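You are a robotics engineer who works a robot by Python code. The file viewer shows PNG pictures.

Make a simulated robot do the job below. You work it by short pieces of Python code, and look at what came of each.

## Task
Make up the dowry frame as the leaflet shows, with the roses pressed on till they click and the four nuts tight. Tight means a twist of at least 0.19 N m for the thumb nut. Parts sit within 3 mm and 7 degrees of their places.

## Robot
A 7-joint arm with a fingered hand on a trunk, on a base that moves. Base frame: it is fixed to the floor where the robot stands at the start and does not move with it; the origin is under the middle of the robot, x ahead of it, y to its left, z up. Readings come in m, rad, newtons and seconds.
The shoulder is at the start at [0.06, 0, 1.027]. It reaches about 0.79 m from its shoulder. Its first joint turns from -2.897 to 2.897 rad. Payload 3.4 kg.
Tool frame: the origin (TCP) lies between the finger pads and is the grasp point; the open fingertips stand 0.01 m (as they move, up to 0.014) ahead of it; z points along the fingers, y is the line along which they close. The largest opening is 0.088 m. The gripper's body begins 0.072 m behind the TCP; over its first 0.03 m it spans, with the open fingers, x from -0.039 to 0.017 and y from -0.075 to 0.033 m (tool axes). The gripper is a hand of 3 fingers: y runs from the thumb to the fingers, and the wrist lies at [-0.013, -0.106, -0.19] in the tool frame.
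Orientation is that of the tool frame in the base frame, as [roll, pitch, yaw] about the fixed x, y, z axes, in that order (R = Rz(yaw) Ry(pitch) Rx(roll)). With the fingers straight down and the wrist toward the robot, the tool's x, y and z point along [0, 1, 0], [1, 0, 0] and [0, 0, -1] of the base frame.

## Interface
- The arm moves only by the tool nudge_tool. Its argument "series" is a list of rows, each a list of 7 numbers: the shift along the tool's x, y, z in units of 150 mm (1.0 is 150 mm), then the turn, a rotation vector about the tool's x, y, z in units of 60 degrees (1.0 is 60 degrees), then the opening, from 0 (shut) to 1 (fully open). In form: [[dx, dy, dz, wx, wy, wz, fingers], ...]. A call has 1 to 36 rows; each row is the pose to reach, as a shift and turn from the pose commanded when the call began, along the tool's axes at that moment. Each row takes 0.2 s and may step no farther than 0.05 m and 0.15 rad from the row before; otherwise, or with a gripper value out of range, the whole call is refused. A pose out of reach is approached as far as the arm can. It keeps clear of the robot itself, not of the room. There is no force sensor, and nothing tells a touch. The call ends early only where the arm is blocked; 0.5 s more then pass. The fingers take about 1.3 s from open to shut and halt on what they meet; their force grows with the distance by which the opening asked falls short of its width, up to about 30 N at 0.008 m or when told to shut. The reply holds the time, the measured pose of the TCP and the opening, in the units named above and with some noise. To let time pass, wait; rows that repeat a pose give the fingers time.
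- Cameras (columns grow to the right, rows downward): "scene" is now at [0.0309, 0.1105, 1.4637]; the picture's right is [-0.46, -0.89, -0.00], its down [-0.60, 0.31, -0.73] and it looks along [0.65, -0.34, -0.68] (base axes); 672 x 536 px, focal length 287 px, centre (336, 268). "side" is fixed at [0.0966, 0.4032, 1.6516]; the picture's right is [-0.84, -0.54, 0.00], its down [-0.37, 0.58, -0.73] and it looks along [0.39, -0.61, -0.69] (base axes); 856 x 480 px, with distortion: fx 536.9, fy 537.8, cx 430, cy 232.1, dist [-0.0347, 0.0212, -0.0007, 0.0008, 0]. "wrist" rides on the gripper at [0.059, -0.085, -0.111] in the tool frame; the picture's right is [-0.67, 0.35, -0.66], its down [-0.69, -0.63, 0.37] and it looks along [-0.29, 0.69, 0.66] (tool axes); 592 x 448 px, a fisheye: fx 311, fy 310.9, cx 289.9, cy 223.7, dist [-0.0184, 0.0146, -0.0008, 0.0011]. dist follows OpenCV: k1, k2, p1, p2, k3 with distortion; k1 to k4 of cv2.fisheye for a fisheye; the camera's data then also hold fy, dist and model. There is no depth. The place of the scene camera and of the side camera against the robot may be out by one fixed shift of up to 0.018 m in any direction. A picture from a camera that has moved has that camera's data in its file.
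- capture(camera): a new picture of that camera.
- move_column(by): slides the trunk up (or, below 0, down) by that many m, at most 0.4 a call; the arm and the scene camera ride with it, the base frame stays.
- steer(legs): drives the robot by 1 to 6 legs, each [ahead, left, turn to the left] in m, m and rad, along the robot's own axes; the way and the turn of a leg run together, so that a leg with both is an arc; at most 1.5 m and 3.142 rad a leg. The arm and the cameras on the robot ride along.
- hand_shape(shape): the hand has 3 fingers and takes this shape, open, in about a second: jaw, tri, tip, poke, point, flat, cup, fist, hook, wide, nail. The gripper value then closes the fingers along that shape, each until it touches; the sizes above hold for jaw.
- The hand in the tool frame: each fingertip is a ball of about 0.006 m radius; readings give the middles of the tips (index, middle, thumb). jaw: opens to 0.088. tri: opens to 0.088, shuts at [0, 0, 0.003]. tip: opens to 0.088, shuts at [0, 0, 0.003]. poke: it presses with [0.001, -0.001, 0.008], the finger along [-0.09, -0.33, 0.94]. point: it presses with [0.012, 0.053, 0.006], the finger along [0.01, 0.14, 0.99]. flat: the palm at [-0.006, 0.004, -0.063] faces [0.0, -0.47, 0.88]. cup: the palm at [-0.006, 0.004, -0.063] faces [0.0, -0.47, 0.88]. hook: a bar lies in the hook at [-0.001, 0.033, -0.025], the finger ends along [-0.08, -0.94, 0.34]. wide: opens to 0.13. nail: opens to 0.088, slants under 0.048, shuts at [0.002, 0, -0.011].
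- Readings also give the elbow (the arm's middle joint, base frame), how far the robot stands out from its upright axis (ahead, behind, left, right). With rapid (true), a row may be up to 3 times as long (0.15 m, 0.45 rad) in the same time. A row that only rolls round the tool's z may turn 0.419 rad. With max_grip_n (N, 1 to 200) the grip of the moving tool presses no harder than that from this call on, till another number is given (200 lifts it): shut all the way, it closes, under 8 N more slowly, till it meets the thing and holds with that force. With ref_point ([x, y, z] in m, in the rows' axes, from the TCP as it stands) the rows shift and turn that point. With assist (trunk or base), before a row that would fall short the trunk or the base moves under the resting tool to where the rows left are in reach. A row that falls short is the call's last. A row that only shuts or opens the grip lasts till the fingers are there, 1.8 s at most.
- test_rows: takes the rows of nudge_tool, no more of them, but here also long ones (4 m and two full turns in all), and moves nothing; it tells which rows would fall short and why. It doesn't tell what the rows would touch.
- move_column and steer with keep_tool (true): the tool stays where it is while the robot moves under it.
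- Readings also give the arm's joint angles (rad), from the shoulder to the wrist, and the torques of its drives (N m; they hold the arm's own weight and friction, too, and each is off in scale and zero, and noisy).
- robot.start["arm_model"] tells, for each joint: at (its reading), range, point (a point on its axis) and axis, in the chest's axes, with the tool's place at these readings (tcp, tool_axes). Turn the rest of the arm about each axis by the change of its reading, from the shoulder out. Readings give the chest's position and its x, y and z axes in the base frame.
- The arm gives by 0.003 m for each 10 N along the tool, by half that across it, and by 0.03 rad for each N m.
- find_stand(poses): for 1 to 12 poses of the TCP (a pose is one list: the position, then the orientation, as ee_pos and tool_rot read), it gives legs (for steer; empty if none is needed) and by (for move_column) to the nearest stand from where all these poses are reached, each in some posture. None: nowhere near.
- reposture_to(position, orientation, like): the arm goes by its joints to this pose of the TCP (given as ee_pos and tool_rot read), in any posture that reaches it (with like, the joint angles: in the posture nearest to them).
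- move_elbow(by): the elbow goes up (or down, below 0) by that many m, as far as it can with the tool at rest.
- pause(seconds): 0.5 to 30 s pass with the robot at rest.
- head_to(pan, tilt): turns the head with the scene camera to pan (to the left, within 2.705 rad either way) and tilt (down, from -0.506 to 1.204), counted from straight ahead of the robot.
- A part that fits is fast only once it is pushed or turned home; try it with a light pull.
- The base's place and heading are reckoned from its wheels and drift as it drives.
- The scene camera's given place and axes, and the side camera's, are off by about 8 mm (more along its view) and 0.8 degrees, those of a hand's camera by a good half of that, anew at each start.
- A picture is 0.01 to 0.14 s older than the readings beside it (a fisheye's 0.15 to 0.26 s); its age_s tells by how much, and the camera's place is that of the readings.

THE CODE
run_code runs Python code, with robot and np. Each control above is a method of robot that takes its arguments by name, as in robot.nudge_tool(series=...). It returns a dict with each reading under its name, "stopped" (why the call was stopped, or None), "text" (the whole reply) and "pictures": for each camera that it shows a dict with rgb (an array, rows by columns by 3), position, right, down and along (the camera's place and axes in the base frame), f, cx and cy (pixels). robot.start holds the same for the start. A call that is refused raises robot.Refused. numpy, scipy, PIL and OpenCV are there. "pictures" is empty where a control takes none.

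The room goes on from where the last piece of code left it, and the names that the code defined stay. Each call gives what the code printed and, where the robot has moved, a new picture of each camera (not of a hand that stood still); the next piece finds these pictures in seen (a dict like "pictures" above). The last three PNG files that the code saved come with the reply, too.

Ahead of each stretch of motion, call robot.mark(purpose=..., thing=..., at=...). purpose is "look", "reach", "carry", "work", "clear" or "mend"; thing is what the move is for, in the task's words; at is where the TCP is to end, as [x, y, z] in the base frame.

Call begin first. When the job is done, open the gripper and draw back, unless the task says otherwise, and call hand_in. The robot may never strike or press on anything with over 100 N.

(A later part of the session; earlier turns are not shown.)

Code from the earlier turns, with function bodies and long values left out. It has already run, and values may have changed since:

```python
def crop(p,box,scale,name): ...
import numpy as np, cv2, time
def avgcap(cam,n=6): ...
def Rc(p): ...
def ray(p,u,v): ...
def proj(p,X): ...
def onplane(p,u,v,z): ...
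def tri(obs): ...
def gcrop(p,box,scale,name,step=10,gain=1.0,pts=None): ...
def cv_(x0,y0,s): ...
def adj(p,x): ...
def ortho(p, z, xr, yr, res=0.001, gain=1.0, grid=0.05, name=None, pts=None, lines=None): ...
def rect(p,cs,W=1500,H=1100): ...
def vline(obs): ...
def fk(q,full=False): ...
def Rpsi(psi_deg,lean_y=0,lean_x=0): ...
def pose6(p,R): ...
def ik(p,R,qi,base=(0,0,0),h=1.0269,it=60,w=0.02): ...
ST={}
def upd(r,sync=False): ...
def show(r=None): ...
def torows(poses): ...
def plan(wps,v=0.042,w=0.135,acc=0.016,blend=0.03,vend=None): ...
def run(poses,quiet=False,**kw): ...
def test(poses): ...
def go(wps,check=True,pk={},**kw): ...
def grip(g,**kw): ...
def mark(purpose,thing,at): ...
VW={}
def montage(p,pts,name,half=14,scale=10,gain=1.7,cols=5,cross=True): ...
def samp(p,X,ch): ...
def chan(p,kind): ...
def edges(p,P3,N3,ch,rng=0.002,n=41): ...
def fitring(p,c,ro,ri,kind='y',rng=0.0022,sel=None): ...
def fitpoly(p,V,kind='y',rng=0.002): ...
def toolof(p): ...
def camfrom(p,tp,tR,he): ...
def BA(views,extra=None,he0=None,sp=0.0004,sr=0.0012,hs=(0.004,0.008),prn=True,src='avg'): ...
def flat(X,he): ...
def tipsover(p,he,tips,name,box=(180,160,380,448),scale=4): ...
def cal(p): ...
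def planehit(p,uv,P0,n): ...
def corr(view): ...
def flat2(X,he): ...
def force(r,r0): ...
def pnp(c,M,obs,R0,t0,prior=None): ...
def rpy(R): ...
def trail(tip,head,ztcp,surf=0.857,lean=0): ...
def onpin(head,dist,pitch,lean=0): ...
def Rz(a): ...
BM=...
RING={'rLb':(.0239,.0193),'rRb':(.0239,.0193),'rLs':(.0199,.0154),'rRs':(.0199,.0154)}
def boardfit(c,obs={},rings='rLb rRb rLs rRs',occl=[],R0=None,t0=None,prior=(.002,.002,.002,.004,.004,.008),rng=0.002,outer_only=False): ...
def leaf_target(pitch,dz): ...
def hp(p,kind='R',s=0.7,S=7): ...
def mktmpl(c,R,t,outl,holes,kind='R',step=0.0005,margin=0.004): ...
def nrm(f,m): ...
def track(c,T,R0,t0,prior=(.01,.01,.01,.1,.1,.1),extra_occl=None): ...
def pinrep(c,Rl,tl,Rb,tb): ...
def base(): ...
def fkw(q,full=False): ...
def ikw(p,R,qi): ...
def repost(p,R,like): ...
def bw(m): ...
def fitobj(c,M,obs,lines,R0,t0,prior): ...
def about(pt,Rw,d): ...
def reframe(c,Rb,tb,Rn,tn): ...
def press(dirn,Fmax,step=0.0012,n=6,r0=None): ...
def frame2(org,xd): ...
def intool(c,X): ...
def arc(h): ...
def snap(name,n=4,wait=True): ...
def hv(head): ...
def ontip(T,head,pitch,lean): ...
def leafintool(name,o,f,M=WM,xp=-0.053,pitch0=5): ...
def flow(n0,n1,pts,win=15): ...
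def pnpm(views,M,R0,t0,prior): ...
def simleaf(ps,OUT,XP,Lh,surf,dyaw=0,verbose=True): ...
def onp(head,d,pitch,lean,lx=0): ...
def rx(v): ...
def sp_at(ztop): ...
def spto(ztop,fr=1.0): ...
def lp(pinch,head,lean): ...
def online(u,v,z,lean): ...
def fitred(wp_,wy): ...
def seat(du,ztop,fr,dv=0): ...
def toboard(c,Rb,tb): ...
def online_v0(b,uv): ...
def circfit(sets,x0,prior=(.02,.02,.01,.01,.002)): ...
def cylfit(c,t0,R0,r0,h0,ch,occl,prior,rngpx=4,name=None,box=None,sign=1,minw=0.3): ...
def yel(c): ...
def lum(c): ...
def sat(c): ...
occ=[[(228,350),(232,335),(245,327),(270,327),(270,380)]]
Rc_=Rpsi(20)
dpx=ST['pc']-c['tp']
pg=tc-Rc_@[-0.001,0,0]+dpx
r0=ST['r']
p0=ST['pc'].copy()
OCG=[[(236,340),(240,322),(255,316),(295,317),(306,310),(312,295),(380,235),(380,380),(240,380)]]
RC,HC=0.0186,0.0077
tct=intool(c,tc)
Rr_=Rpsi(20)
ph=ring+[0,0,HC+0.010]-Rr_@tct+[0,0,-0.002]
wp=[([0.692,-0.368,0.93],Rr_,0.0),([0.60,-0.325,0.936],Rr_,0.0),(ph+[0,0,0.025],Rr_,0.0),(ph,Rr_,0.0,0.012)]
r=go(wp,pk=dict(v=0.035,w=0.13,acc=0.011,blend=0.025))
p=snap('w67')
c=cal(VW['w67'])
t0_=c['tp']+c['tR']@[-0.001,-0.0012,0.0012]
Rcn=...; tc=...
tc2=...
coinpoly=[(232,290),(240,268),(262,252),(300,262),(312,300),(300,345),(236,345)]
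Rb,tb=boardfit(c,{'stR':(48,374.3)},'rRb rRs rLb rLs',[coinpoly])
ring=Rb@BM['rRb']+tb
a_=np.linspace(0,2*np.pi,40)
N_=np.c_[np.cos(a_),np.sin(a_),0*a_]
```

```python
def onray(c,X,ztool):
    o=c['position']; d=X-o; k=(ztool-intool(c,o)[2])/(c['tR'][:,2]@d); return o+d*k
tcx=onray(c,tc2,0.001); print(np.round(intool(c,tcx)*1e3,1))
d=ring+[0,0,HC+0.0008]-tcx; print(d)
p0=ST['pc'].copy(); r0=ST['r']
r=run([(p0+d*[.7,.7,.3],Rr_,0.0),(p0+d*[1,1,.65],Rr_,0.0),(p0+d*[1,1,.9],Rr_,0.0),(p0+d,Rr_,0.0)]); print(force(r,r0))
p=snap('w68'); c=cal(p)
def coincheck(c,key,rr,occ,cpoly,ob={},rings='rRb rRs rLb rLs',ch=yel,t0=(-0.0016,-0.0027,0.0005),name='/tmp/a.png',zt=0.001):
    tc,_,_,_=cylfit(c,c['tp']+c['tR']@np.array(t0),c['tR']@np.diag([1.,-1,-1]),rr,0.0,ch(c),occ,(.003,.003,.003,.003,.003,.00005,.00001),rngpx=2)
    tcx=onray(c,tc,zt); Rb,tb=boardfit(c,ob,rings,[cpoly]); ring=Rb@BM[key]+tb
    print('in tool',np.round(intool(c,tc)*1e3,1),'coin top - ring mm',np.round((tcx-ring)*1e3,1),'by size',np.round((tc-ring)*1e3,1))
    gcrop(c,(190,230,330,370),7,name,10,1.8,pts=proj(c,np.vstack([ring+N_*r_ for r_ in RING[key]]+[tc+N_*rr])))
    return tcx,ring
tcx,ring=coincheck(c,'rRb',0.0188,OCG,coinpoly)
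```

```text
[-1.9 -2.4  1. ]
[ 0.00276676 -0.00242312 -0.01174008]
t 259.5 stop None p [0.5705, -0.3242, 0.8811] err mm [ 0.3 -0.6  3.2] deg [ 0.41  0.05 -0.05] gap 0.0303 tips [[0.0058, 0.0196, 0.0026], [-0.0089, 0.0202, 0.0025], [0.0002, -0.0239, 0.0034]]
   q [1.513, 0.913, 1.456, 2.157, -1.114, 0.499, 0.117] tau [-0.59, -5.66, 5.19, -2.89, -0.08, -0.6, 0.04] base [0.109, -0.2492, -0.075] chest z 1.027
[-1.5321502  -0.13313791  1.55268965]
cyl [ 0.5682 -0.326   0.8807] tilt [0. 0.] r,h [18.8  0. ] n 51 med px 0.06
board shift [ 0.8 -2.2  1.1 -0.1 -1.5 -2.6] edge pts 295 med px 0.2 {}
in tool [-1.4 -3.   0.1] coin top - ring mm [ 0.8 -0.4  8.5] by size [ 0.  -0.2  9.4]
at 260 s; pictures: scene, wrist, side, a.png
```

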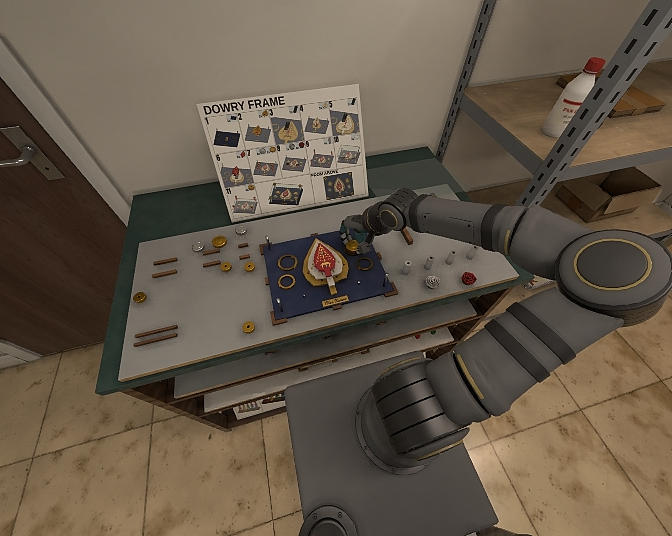

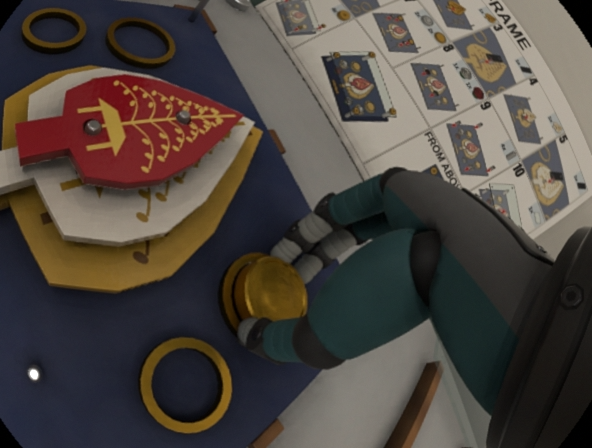

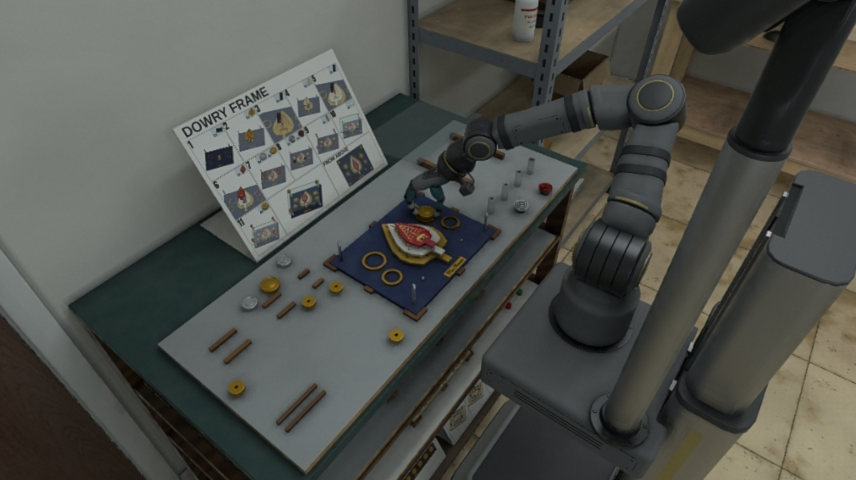

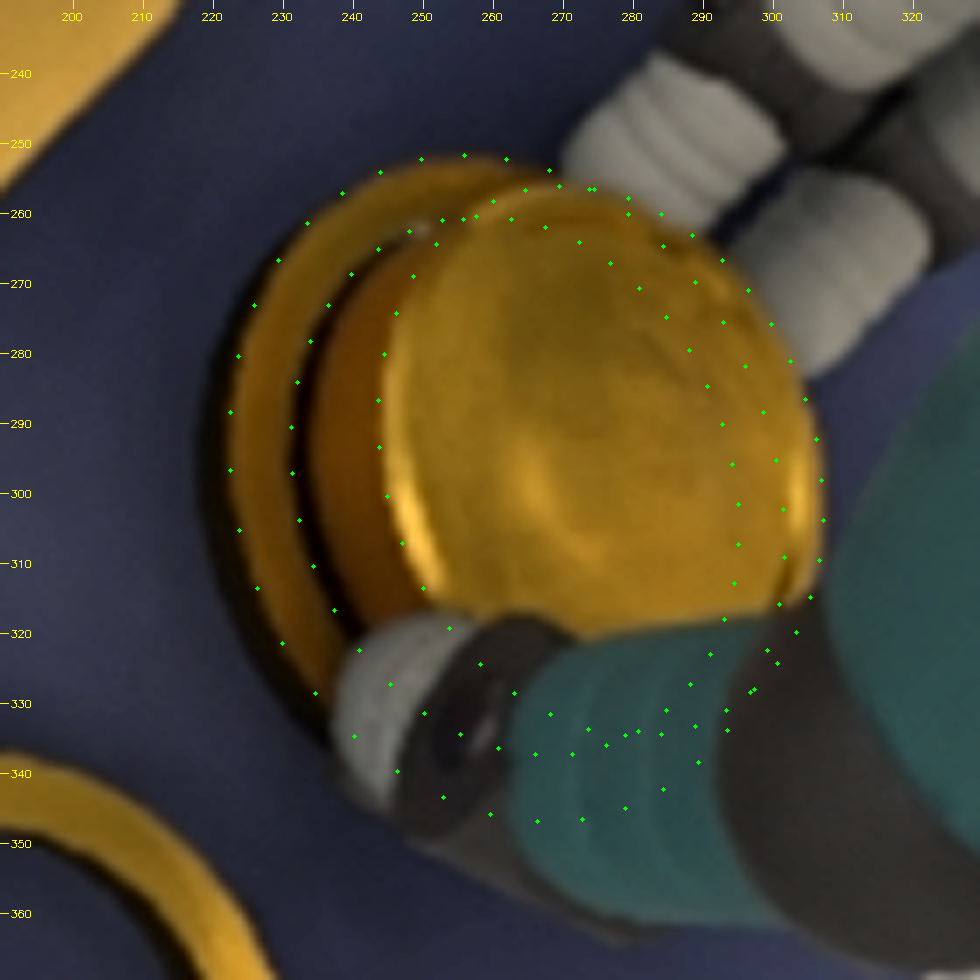

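```python
p0=ST['pc'].copy(); r0=ST['r']
r=run([(p0+[-0.0003,0.0002,-0.002],Rr_,0.0)],quiet=True); print(force(r,r0),ST['p'])
mark('clear','gold coin',p0+[0,0,0.03])
p1=ST['pc'].copy()
r=run([(p1,Rr_,0.5),(p1+[0,0,0.004],Rr_,0.53),(p1+[0,0,0.015],Rr_,0.56),(p1+[0,0.003,0.03],Rr_,0.56)])
p=snap('w69',wait=False); gcrop(p,(170,240,330,380),6,'/tmp/a.png',20,1.8)
```

```text
[ 0.2282663  -0.35729528  5.90946838] [ 0.5705 -0.3228  0.8789]
t 262.7 stop None p [0.5696, -0.3201, 0.9072] err mm [-0.3  0.3  1.3] deg [ 0.26  0.12 -0.05] gap 0.0494 tips [[0.0054, 0.0302, 0.0032], [-0.0094, 0.0303, 0.0032], [0.0007, -0.0306, 0.0028]]
   q [1.555, 0.901, 1.557, 2.143, -1.04, 0.572, 0.089] tau [-0.04, -5.7, 5.57, -3.09, 0.09, -0.4, -0.01] base [0.109, -0.2492, -0.075] chest z 1.027
at 263 s; pictures: scene, wrist, side, a.png
```

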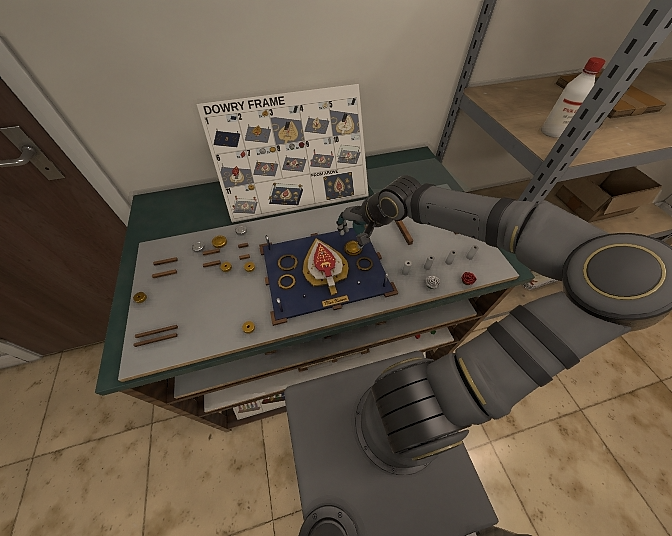

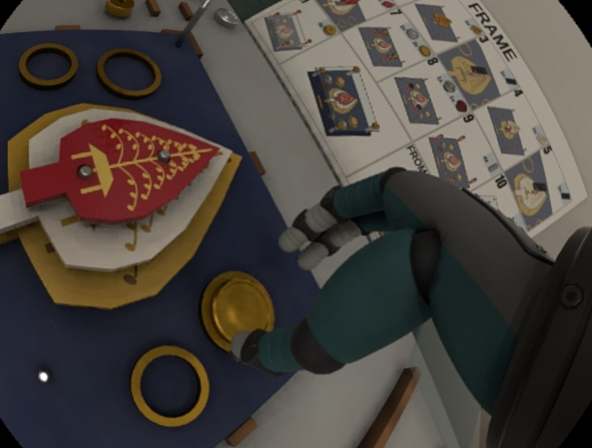

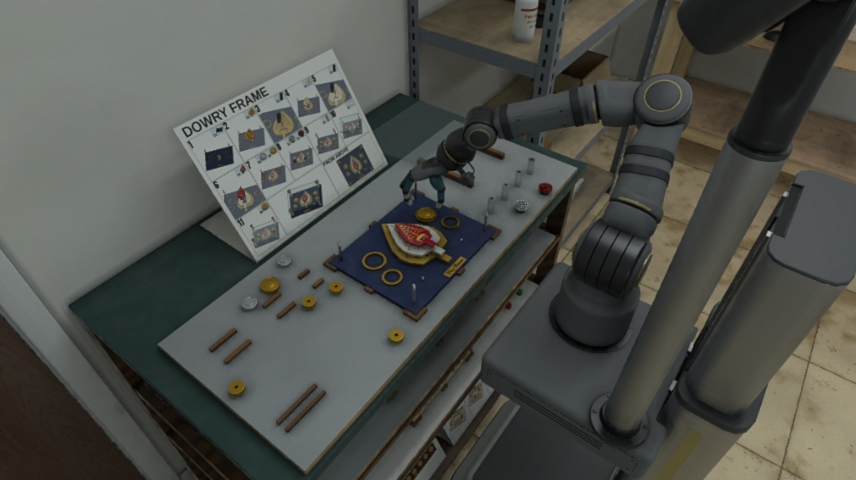

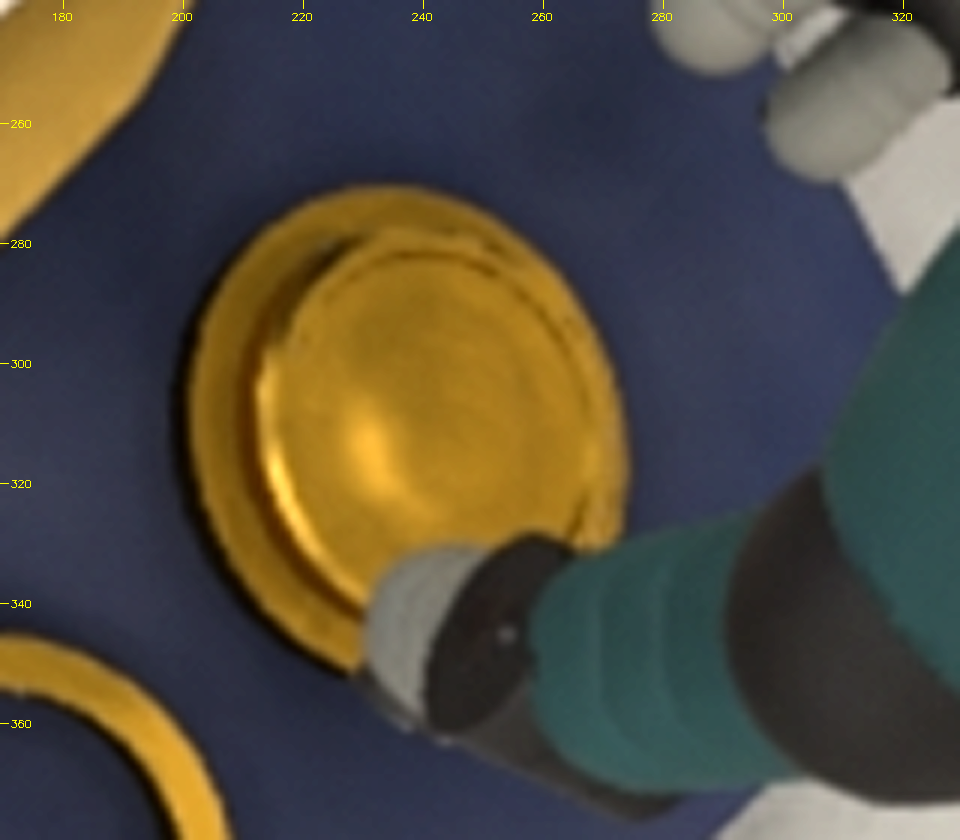

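```python
Gc=np.array([0.7145,0.002,0.8645]); Rc_=Rpsi(35)
pg=Gc-Rc_@[-0.001,0,0]; pg[2]=0.8635
mark('reach','gold coin',pg)
wp=[([0.585,-0.29,0.94],Rpsi(22),0.56),([0.70,-0.04,0.938],Rc_,0.56),(pg+[0,0,0.028],Rc_,0.56)]
r=go(wp,pk=dict(v=0.045,w=0.14,acc=0.015,blend=0.035))
p=snap('w70'); show(); c=cal(p)
occ=[[(228,350),(232,335),(245,327),(270,327),(270,380)]]
tc,_,_,_=cylfit(c,Gc,np.eye(3),0.0186,0.0077,sat(c),occ,(.01,.01,.0005,1e-4,1e-4,.0002,.0003),rngpx=3,name='/tmp/a.png'); print(ST['pc']-c['tp'])
```

```text
t 265.6 stop None p [0.7121, 0.0043, 0.8932] err mm [-1.8  1.5  1.7] deg [ 0.03  0.06 -0.1 ] gap 0.0499 tips [[0.0054, 0.0302, 0.0032], [-0.0094, 0.0303, 0.0032], [0.0007, -0.0306, 0.0028]]
   q [0.152, 1.087, 1.112, 1.246, -1.152, 0.723, 0.332] tau [0.39, -11.64, 5.56, -3.35, -0.01, -0.44, -0.01] base [0.109, -0.2492, -0.075] chest z 1.0255
t 266.1 stop None p [0.7131, 0.0036, 0.892] err mm [-0.8  0.8  0.5] deg [ 0.09  0.17 -0.27] gap 0.0499 tips [[0.0054, 0.0302, 0.0032], [-0.0094, 0.0303, 0.0032], [0.0007, -0.0306, 0.0028]]
   q [0.154, 1.089, 1.114, 1.244, -1.152, 0.723, 0.33] tau [-0.11, -12.01, 5.37, -2.9, -0.07, -0.48, 0.03] base [0.109, -0.2491, -0.075] chest z 1.0255
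cyl [0.7131 0.0009 0.8645] tilt [-0.  0.] r,h [18.6  7.7] n 72 med px 0.18
[ 0.00106586 -0.00079513 -0.0010134 ]
at 266 s; pictures: scene, wrist, side, a.png
```

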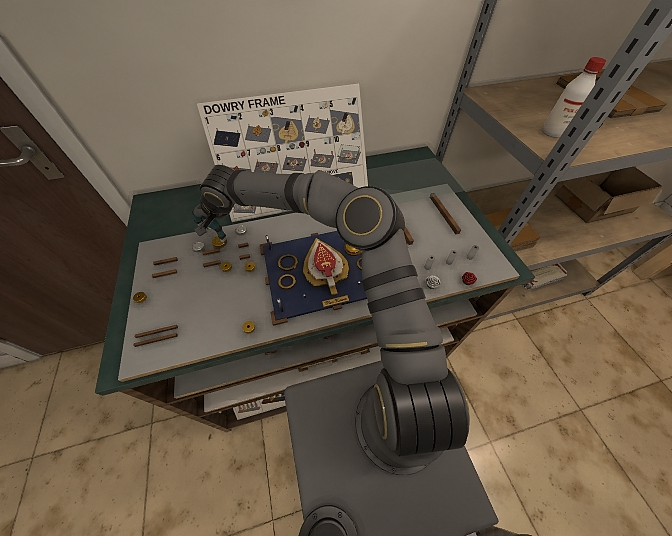

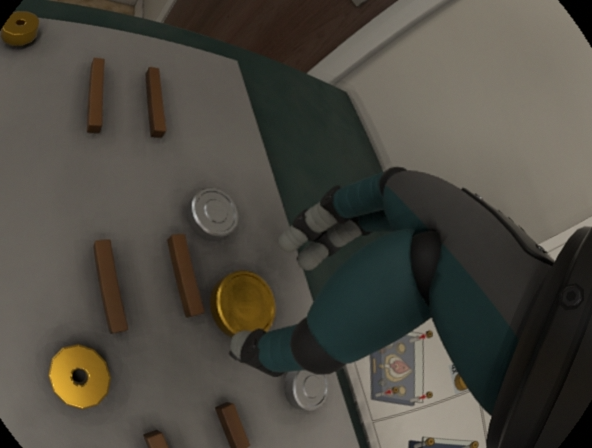

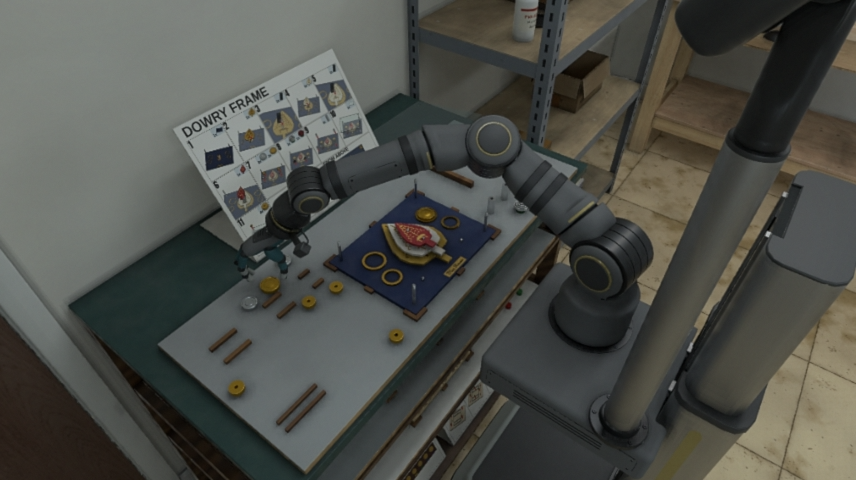

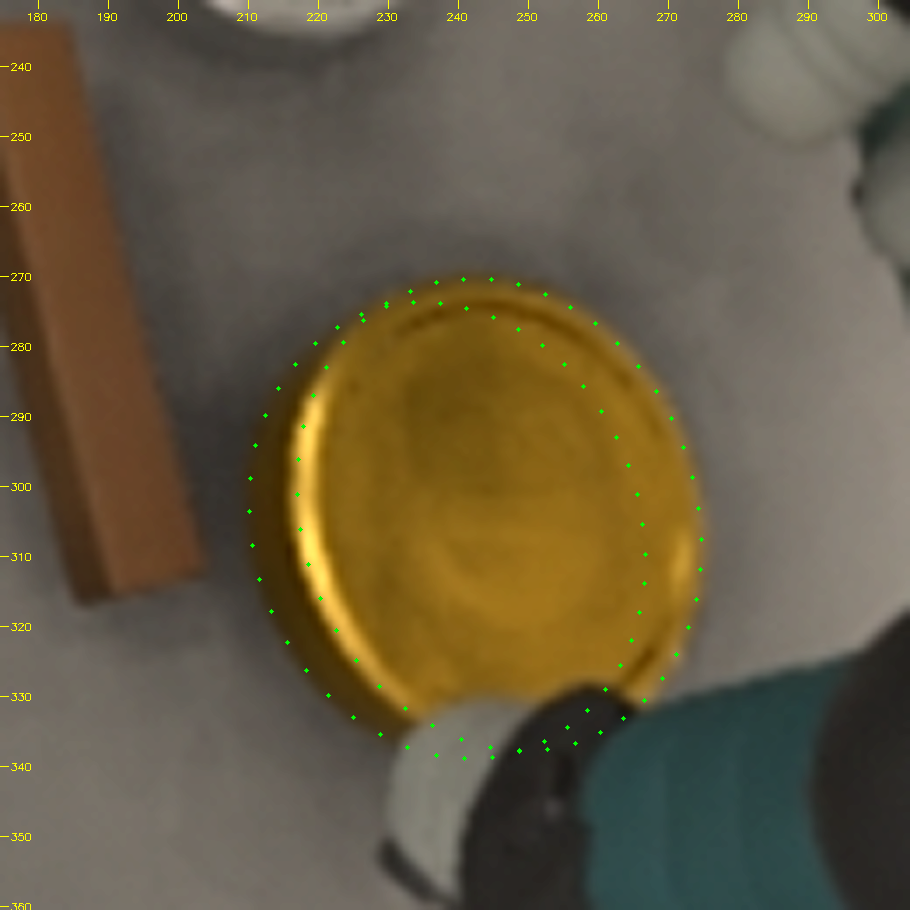

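```python
dpx=ST['pc']-c['tp']
pg=tc-Rc_@[-0.0016,-0.0015,0]+dpx*[.6,.6,1]; pg[2]=tc[2]+0.0012+min(dpx[2],-0.002); print(pg)
r0=ST['r']
r=go([(pg,Rc_,0.56)],pk=dict(v=0.014,acc=0.008)); print(force(r,r0))
r=grip(0.0,max_grip_n=8)
Rr_=Rpsi(-15); ring=bw(BM['rLb'])+[0,-0.001,0]; tct=np.array([-0.0017,-0.0026,0.0008])
ph=ring+[0,0,HC+0.006]-Rr_@tct+[0,0,-0.002]
mark('carry','gold coin',ph-[0,0,0.006])
p0=ST['pc'].copy()
wp=[(p0+[0,0,0.02],Rc_,0.0,0.012),(p0+[-0.012,-0.012,0.068],Rpsi(28),0.0),([0.60,-0.135,0.937],Rpsi(-12),0.0),(ph+[0,0,0.025],Rr_,0.0),(ph,Rr_,0.0,0.012)]
r=go(wp,pk=dict(v=0.035,w=0.13,acc=0.011,blend=0.025))
p=snap('w71'); show(); c=cal(p)
tcx,ring=coincheck(c,'rLb',0.0188,OCG,coinpoly,rings='rLb rLs')
```

```text
[0.71409998 0.00259597 0.86366832]
t 268.1 stop None p [0.7135, 0.0009, 0.8648] err mm [-0.6 -1.7  1.1] deg [ 0.16  0.07 -0.27] gap 0.0498 tips [[0.0054, 0.0302, 0.0032], [-0.0094, 0.0303, 0.0032], [0.0007, -0.0306, 0.0028]]
   q [0.155, 1.14, 1.093, 1.264, -1.218, 0.675, 0.367] tau [0.49, -11.64, 4.6, -2.21, -0.08, -0.2, 0.04] base [0.109, -0.2491, -0.075] chest z 1.0265
[0.46024835 0.53293918 1.60342179]
t 269.0 stop None p [0.7131, 0.0006, 0.8649] err mm [-1.  -2.   1.2] deg [ 0.02  0.27 -0.27] gap 0.0363 tips [[0.0055, 0.0211, 0.0028], [-0.0098, 0.0218, 0.0033], [-0.0001, -0.0268, 0.0031]]
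   q [0.155, 1.14, 1.093, 1.262, -1.215, 0.679, 0.365] tau [-0.41, -10.8, 5.12, -2.86, -0.05, -0.36, -0.02] base [0.109, -0.2492, -0.075] chest z 1.0265
t 272.3 stop None p [0.5807, -0.1515, 0.885] err mm [-1.4  1.   2.4] deg [-0.12 -0.   -0.06] gap 0.0289 tips [[0.0055, 0.019, 0.0029], [-0.009, 0.0189, 0.0034], [0.0002, -0.0247, 0.0026]]
   q [0.48, 0.36, 0.984, 2.159, -1.367, 0.642, 1.688] tau [-0.51, -5.58, 1.86, -3.82, -0.37, -0.01, 0.07] base [0.109, -0.2492, -0.075] chest z 1.026
t 272.8 stop None p [0.5807, -0.1513, 0.8851] err mm [-1.4  1.2  2.5] deg [-0.01 -0.03 -0.06] gap 0.0289 tips [[0.0055, 0.019, 0.0029], [-0.009, 0.0189, 0.0034], [0.0002, -0.0247, 0.0026]]
   q [0.48, 0.36, 0.984, 2.157, -1.367, 0.642, 1.688] tau [-0.09, -6.05, 2.16, -4.1, -0.26, 0.0, 0.02] base [0.109, -0.2492, -0.075] chest z 1.026
cyl [ 0.5769 -0.1525  0.8842] tilt [0. 0.] r,h [18.8  0. ] n 56 med px 0.06
board shift [-1.2 -0.7  0.   0.3  1.   3.1] edge pts 119 med px 0.15 {}
in tool [-1.1 -3.4  0.3] coin top - ring mm [-0.3  0.1 13.3] by size [-0.7  0.6 14.1]
at 273 s; pictures: scene, wrist, side, a.png
```

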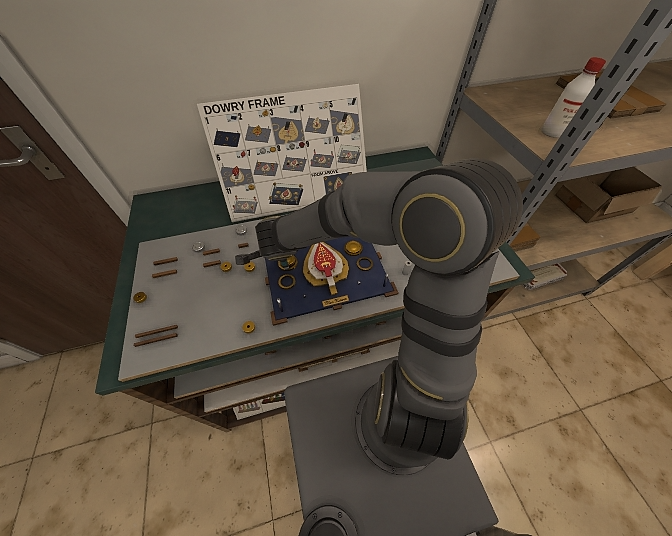

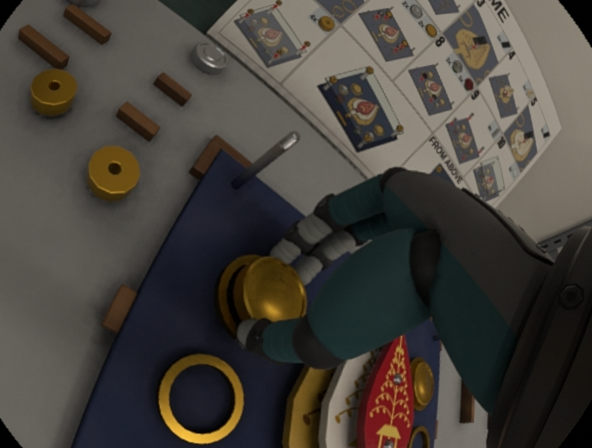

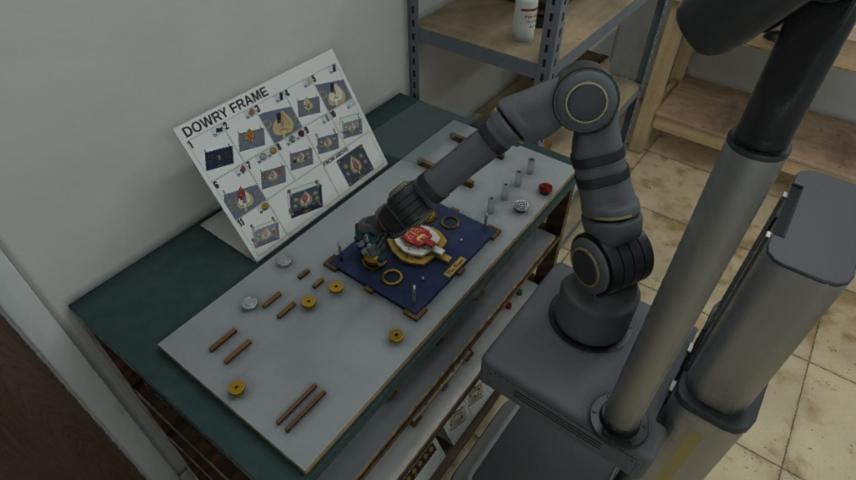

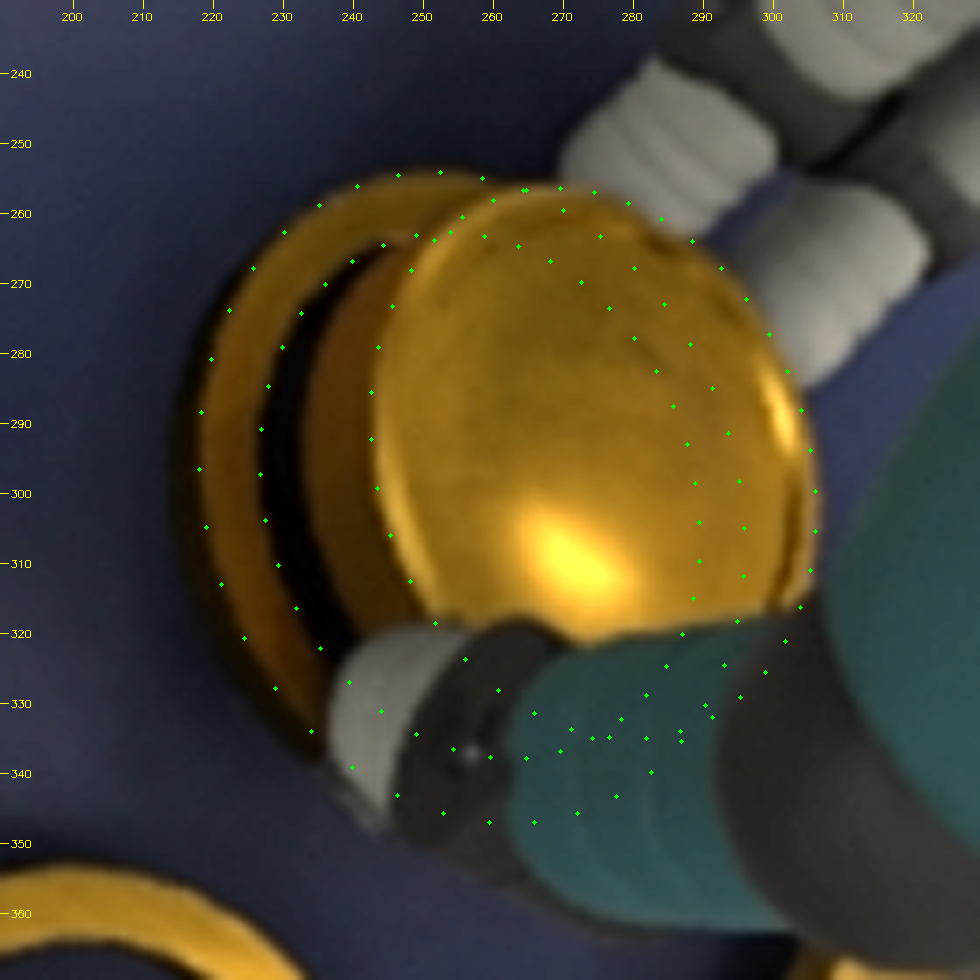

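```python
def lower(d,g=0.0,n=3,tol=0.0007,Rc=None):
    """shift by d; one small sideways trim by the readings"""
    pm=ST['p']+d; p0=ST['pc'].copy(); r0=ST['r']; Rc=ST['Rc'] if Rc is None else Rc
    fr=[(1,1,1)] if n==1 else [(min(1,1.6*k/n),min(1,1.6*k/n),np.sin(np.pi/2*k/n)) for k in range(1,n+1)]
    r=run([(p0+d*np.array(f),Rc,g) for f in fr],quiet=True); e=pm-ST['p']; print('miss mm',np.round(e*1e3,1),'F',np.round(force(r,r0),1))
    if np.linalg.norm(e[:2])>tol:
        r=run([(ST['pc']+e*[.8,.8,0],Rc,g)],quiet=True); e=pm-ST['p']; print('miss mm',np.round(e*1e3,1),'F',np.round(force(r,r0),1))
    return e
d=ring+[0,0,HC-0.0002]-(tcx+[-0.0002,0.0002,0.0003]); print(d)
e=lower(d)
if np.linalg.norm(e[:2])<0.0009:
    mark('clear','gold coin',ST['pc']+[0,0,0.03]); p1=ST['pc'].copy()
    r=run([(p1,Rr_,0.5),(p1+[0,0,0.004],Rr_,0.52),(p1+[0,0,0.015],Rr_,0.5),(p1+[0,0,0.03],Rr_,0.47)])
    p=snap('w72',wait=False); gcrop(p,(170,240,330,380),6,'/tmp/a.png',20,1.8)
```

```text
[ 0.00053664 -0.00026667 -0.00612792]
miss mm [-0.9  1.6 -0.3] F [-2.2 -0.5  5.3]
miss mm [-0.5  1.3 -0.2] F [ 1.5 -1.3  3.9]
at 274 s; pictures: scene, wrist, side
```

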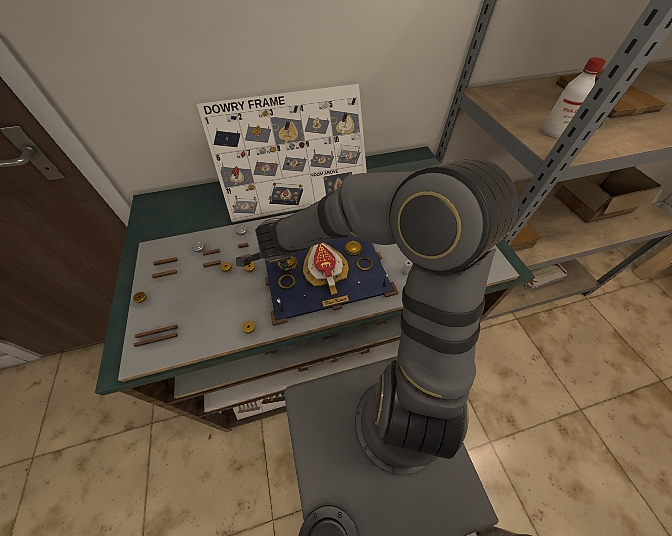

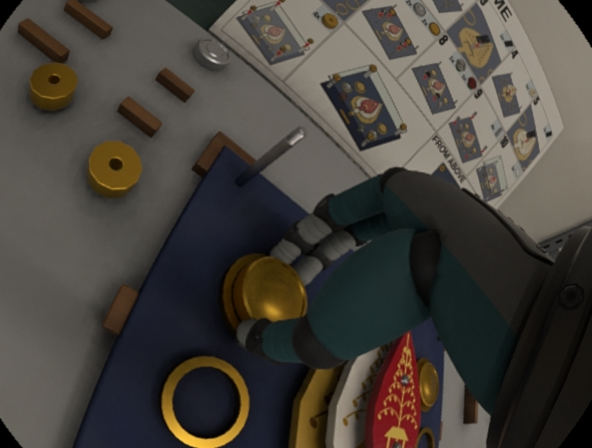

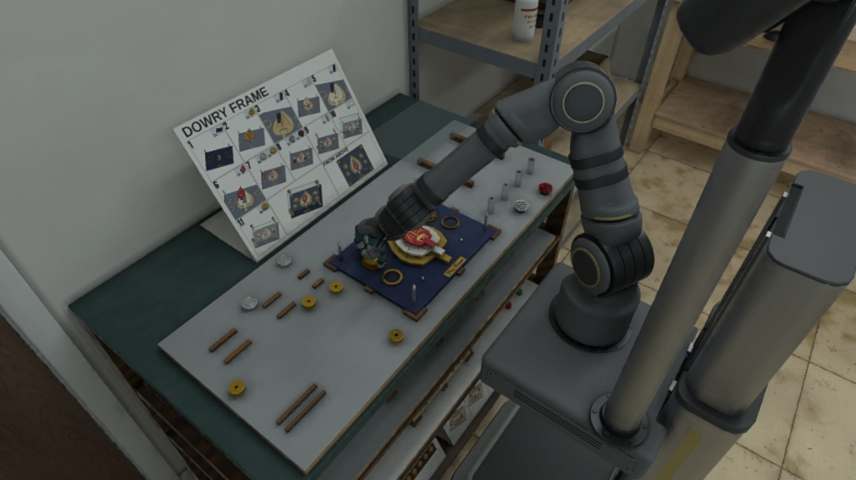

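```python
p=snap('w72'); show(); c=cal(p)
tcx,ring=coincheck(c,'rLb',0.0188,OCG,coinpoly,rings='rLb rLs',zt=0.0006)
```

```text
t 274.8 stop None p [0.5816, -0.1528, 0.8792] err mm [-0.3 -1.3  2.7] deg [-0.09 -0.13 -0.06] gap 0.0291 tips [[0.0055, 0.019, 0.0029], [-0.0105, 0.019, 0.0029], [0.0002, -0.0247, 0.0026]]
   q [0.459, 0.377, 0.965, 2.161, -1.403, 0.646, 1.723] tau [-0.75, -4.75, 2.33, -2.33, 0.18, -0.29, 0.02] base [0.1091, -0.2492, -0.075] chest z 1.026
cyl [ 0.5777 -0.1523  0.8804] tilt [0. 0.] r,h [18.8  0. ] n 55 med px 0.05
board shift [-0.5 -1.5  0.5  0.   0.8  1.7] edge pts 104 med px 0.17 {}
in tool [-0.5 -4.3 -0.9] coin top - ring mm [-0.1  0.7  8.4] by size [-0.8  1.7  9.9]
at 275 s; pictures: scene, wrist, side, a.png
```

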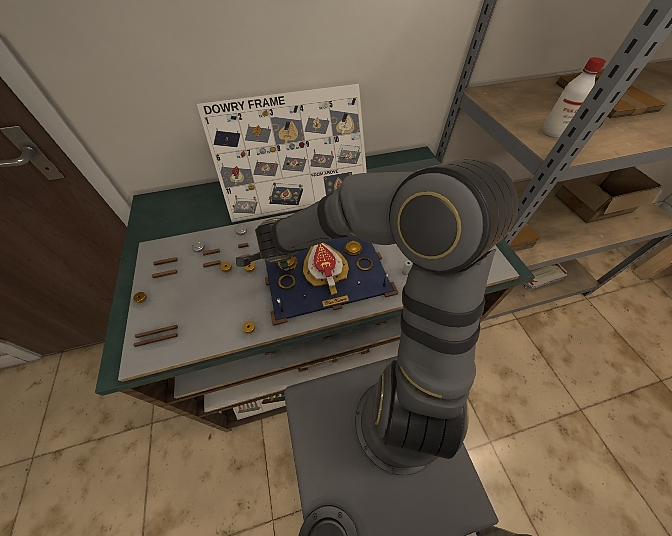

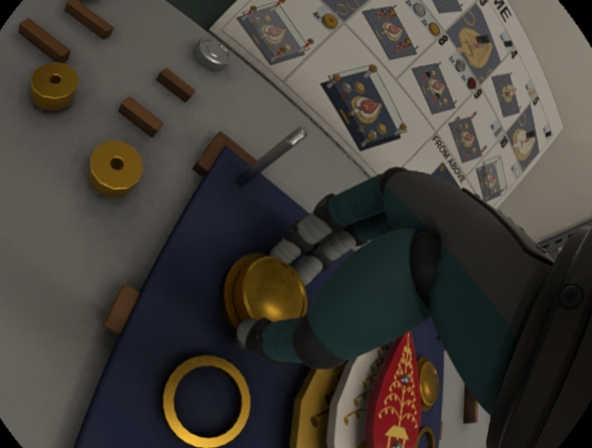

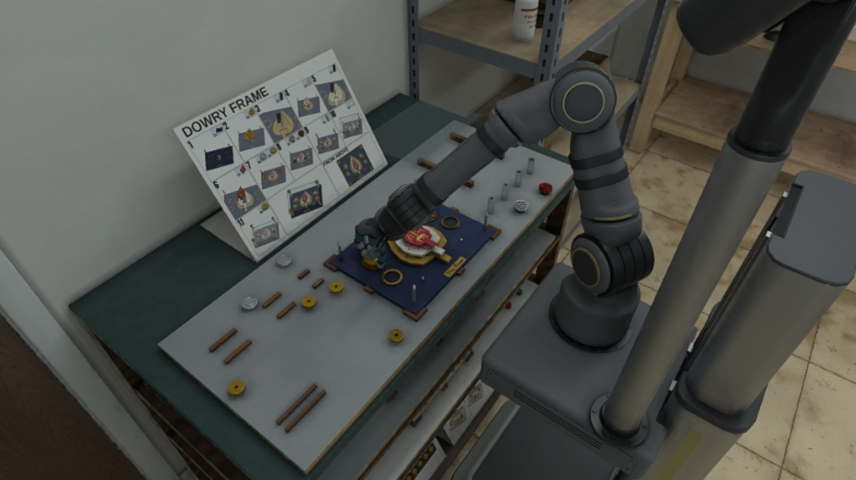

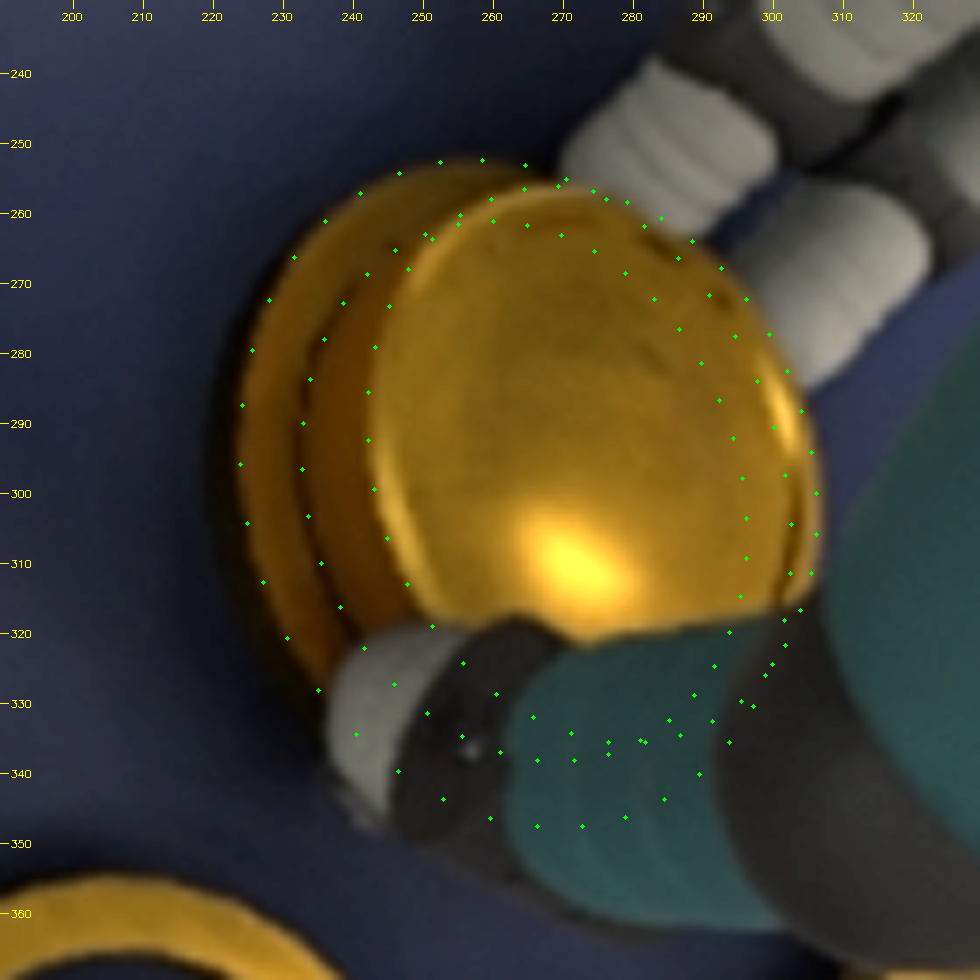

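```python
p1=ST['pc']+[0.0001,-0.0008,0.0003]
r=run([(p1,Rr_,0.0)],quiet=True)
mark('clear','gold coin',p1+[0,0,0.03])
r=run([(p1,Rr_,0.5),(p1+[0,0,0.004],Rr_,0.52),(p1+[0,0,0.015],Rr_,0.5),(p1+[0,0,0.03],Rr_,0.47)])
p=snap('w73',wait=False); gcrop(p,(170,240,330,380),6,'/tmp/a.png',20,1.8)
```

```text
t 277.6 stop None p [0.5814, -0.1527, 0.9069] err mm [-0.6 -0.4  0.1] deg [ 0.05 -0.05 -0.11] gap 0.0412 tips [[0.0047, 0.0259, 0.0031], [-0.0092, 0.0273, 0.0029], [-0.0011, -0.0274, 0.0032]]
   q [0.534, 0.288, 1.04, 2.14, -1.218, 0.637, 1.56] tau [-0.12, -5.4, 1.81, -4.39, -0.22, 0.02, 0.0] base [0.109, -0.2492, -0.075] chest z 1.026
at 278 s; pictures: scene, wrist, side, a.png
```

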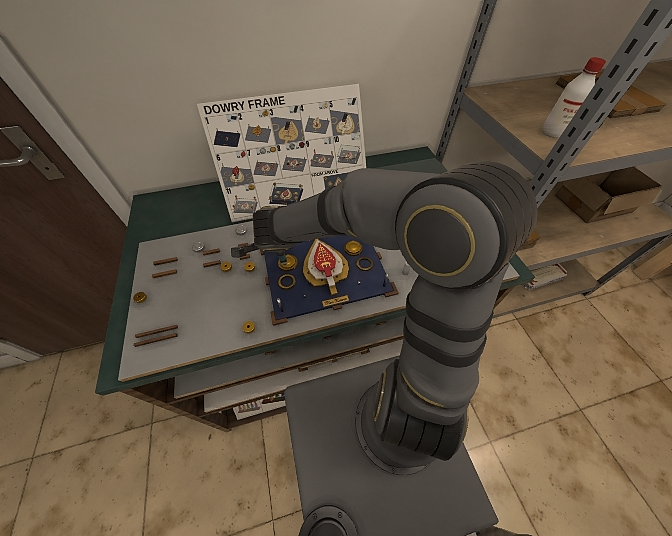

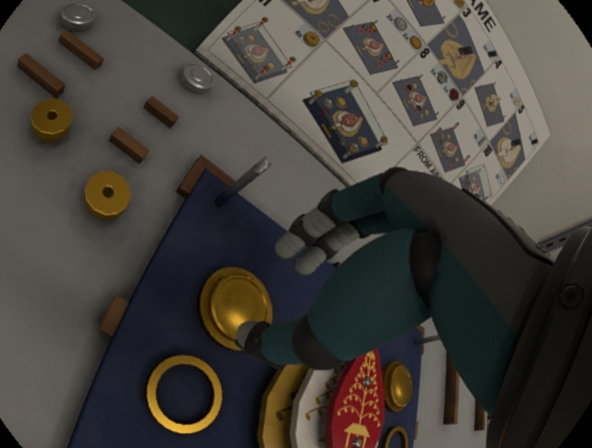

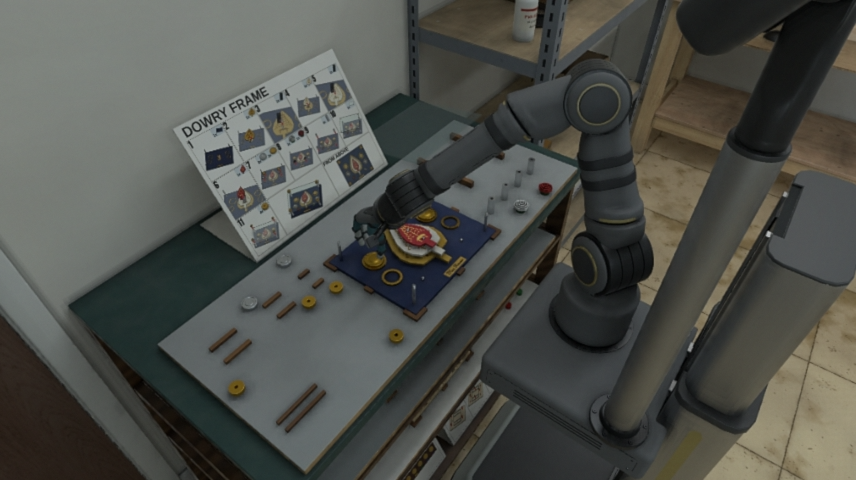

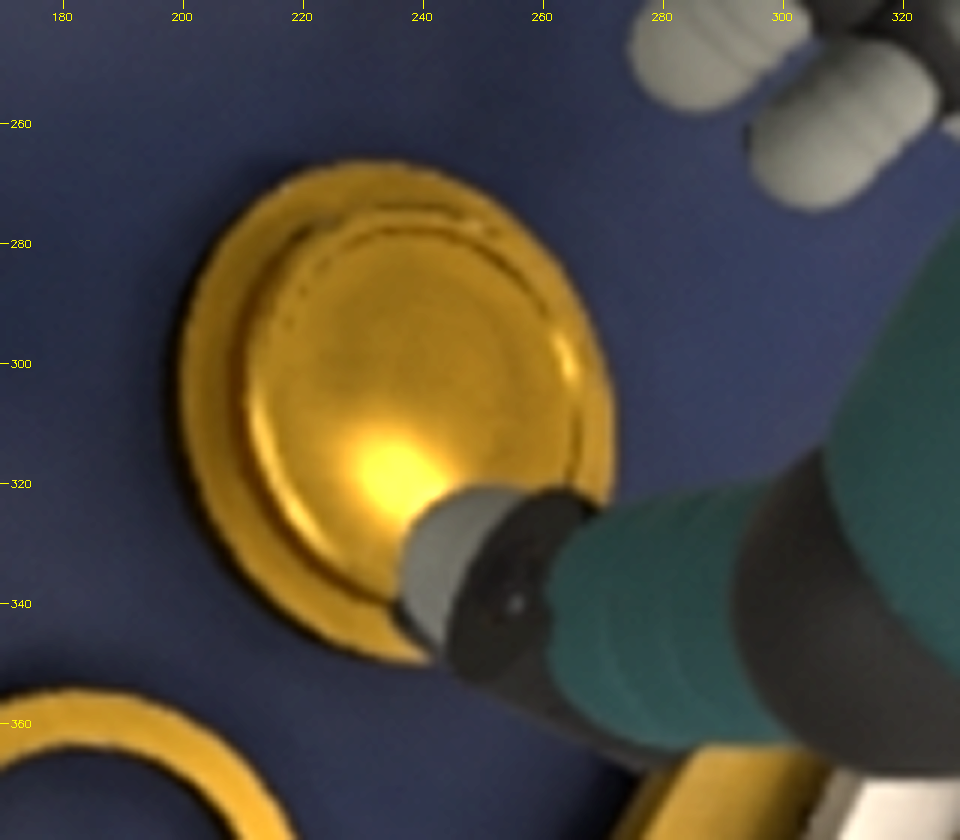

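```python
Sc=np.array([0.7355,-0.060,0.8645]); Rc_=Rpsi(10)
pg=Sc-Rc_@[-0.0016,-0.0015,0]; pg[2]=0.8635
mark('reach','silver coin',pg)
wp=[([0.588,-0.148,0.94],Rpsi(-12),0.47),([0.72,-0.068,0.938],Rc_,0.47),(pg+[0,0,0.028],Rc_,0.47)]
r=go(wp,pk=dict(v=0.045,w=0.14,acc=0.015,blend=0.03))
p=snap('w74'); show(); c=cal(p); print(ST['pc']-c['tp'])
gcrop(c,(190,250,300,360),8,'/tmp/a.png',10,1.6,pts=proj(c,Sc+N_*0.0146))
```

```text
t 279.7 stop None p [0.7349, -0.0563, 0.893] err mm [-1.8  1.9  1.5] deg [0.1  0.11 0.04] gap 0.0416 tips [[0.0047, 0.0259, 0.0031], [-0.0092, 0.0273, 0.0029], [-0.0005, -0.0289, 0.0026]]
   q [0.155, 0.979, 0.958, 1.3, -1.29, 0.754, 0.853] tau [-0.48, -11.51, 4.35, -3.51, -0.29, -0.42, 0.07] base [0.109, -0.2492, -0.075] chest z 1.0269
t 280.2 stop None p [0.7348, -0.0562, 0.8929] err mm [-1.9  2.   1.4] deg [ 0.12 -0.01  0.04] gap 0.0416 tips [[0.0047, 0.0259, 0.0031], [-0.0092, 0.0273, 0.0029], [-0.0005, -0.0289, 0.0026]]
   q [0.155, 0.977, 0.956, 1.304, -1.292, 0.752, 0.855] tau [0.0, -12.08, 4.59, -3.51, -0.21, -0.36, 0.03] base [0.109, -0.2491, -0.075] chest z 1.0269
[ 0.00175586 -0.00178858 -0.00135307]
at 280 s; pictures: scene, wrist, side, a.png
```

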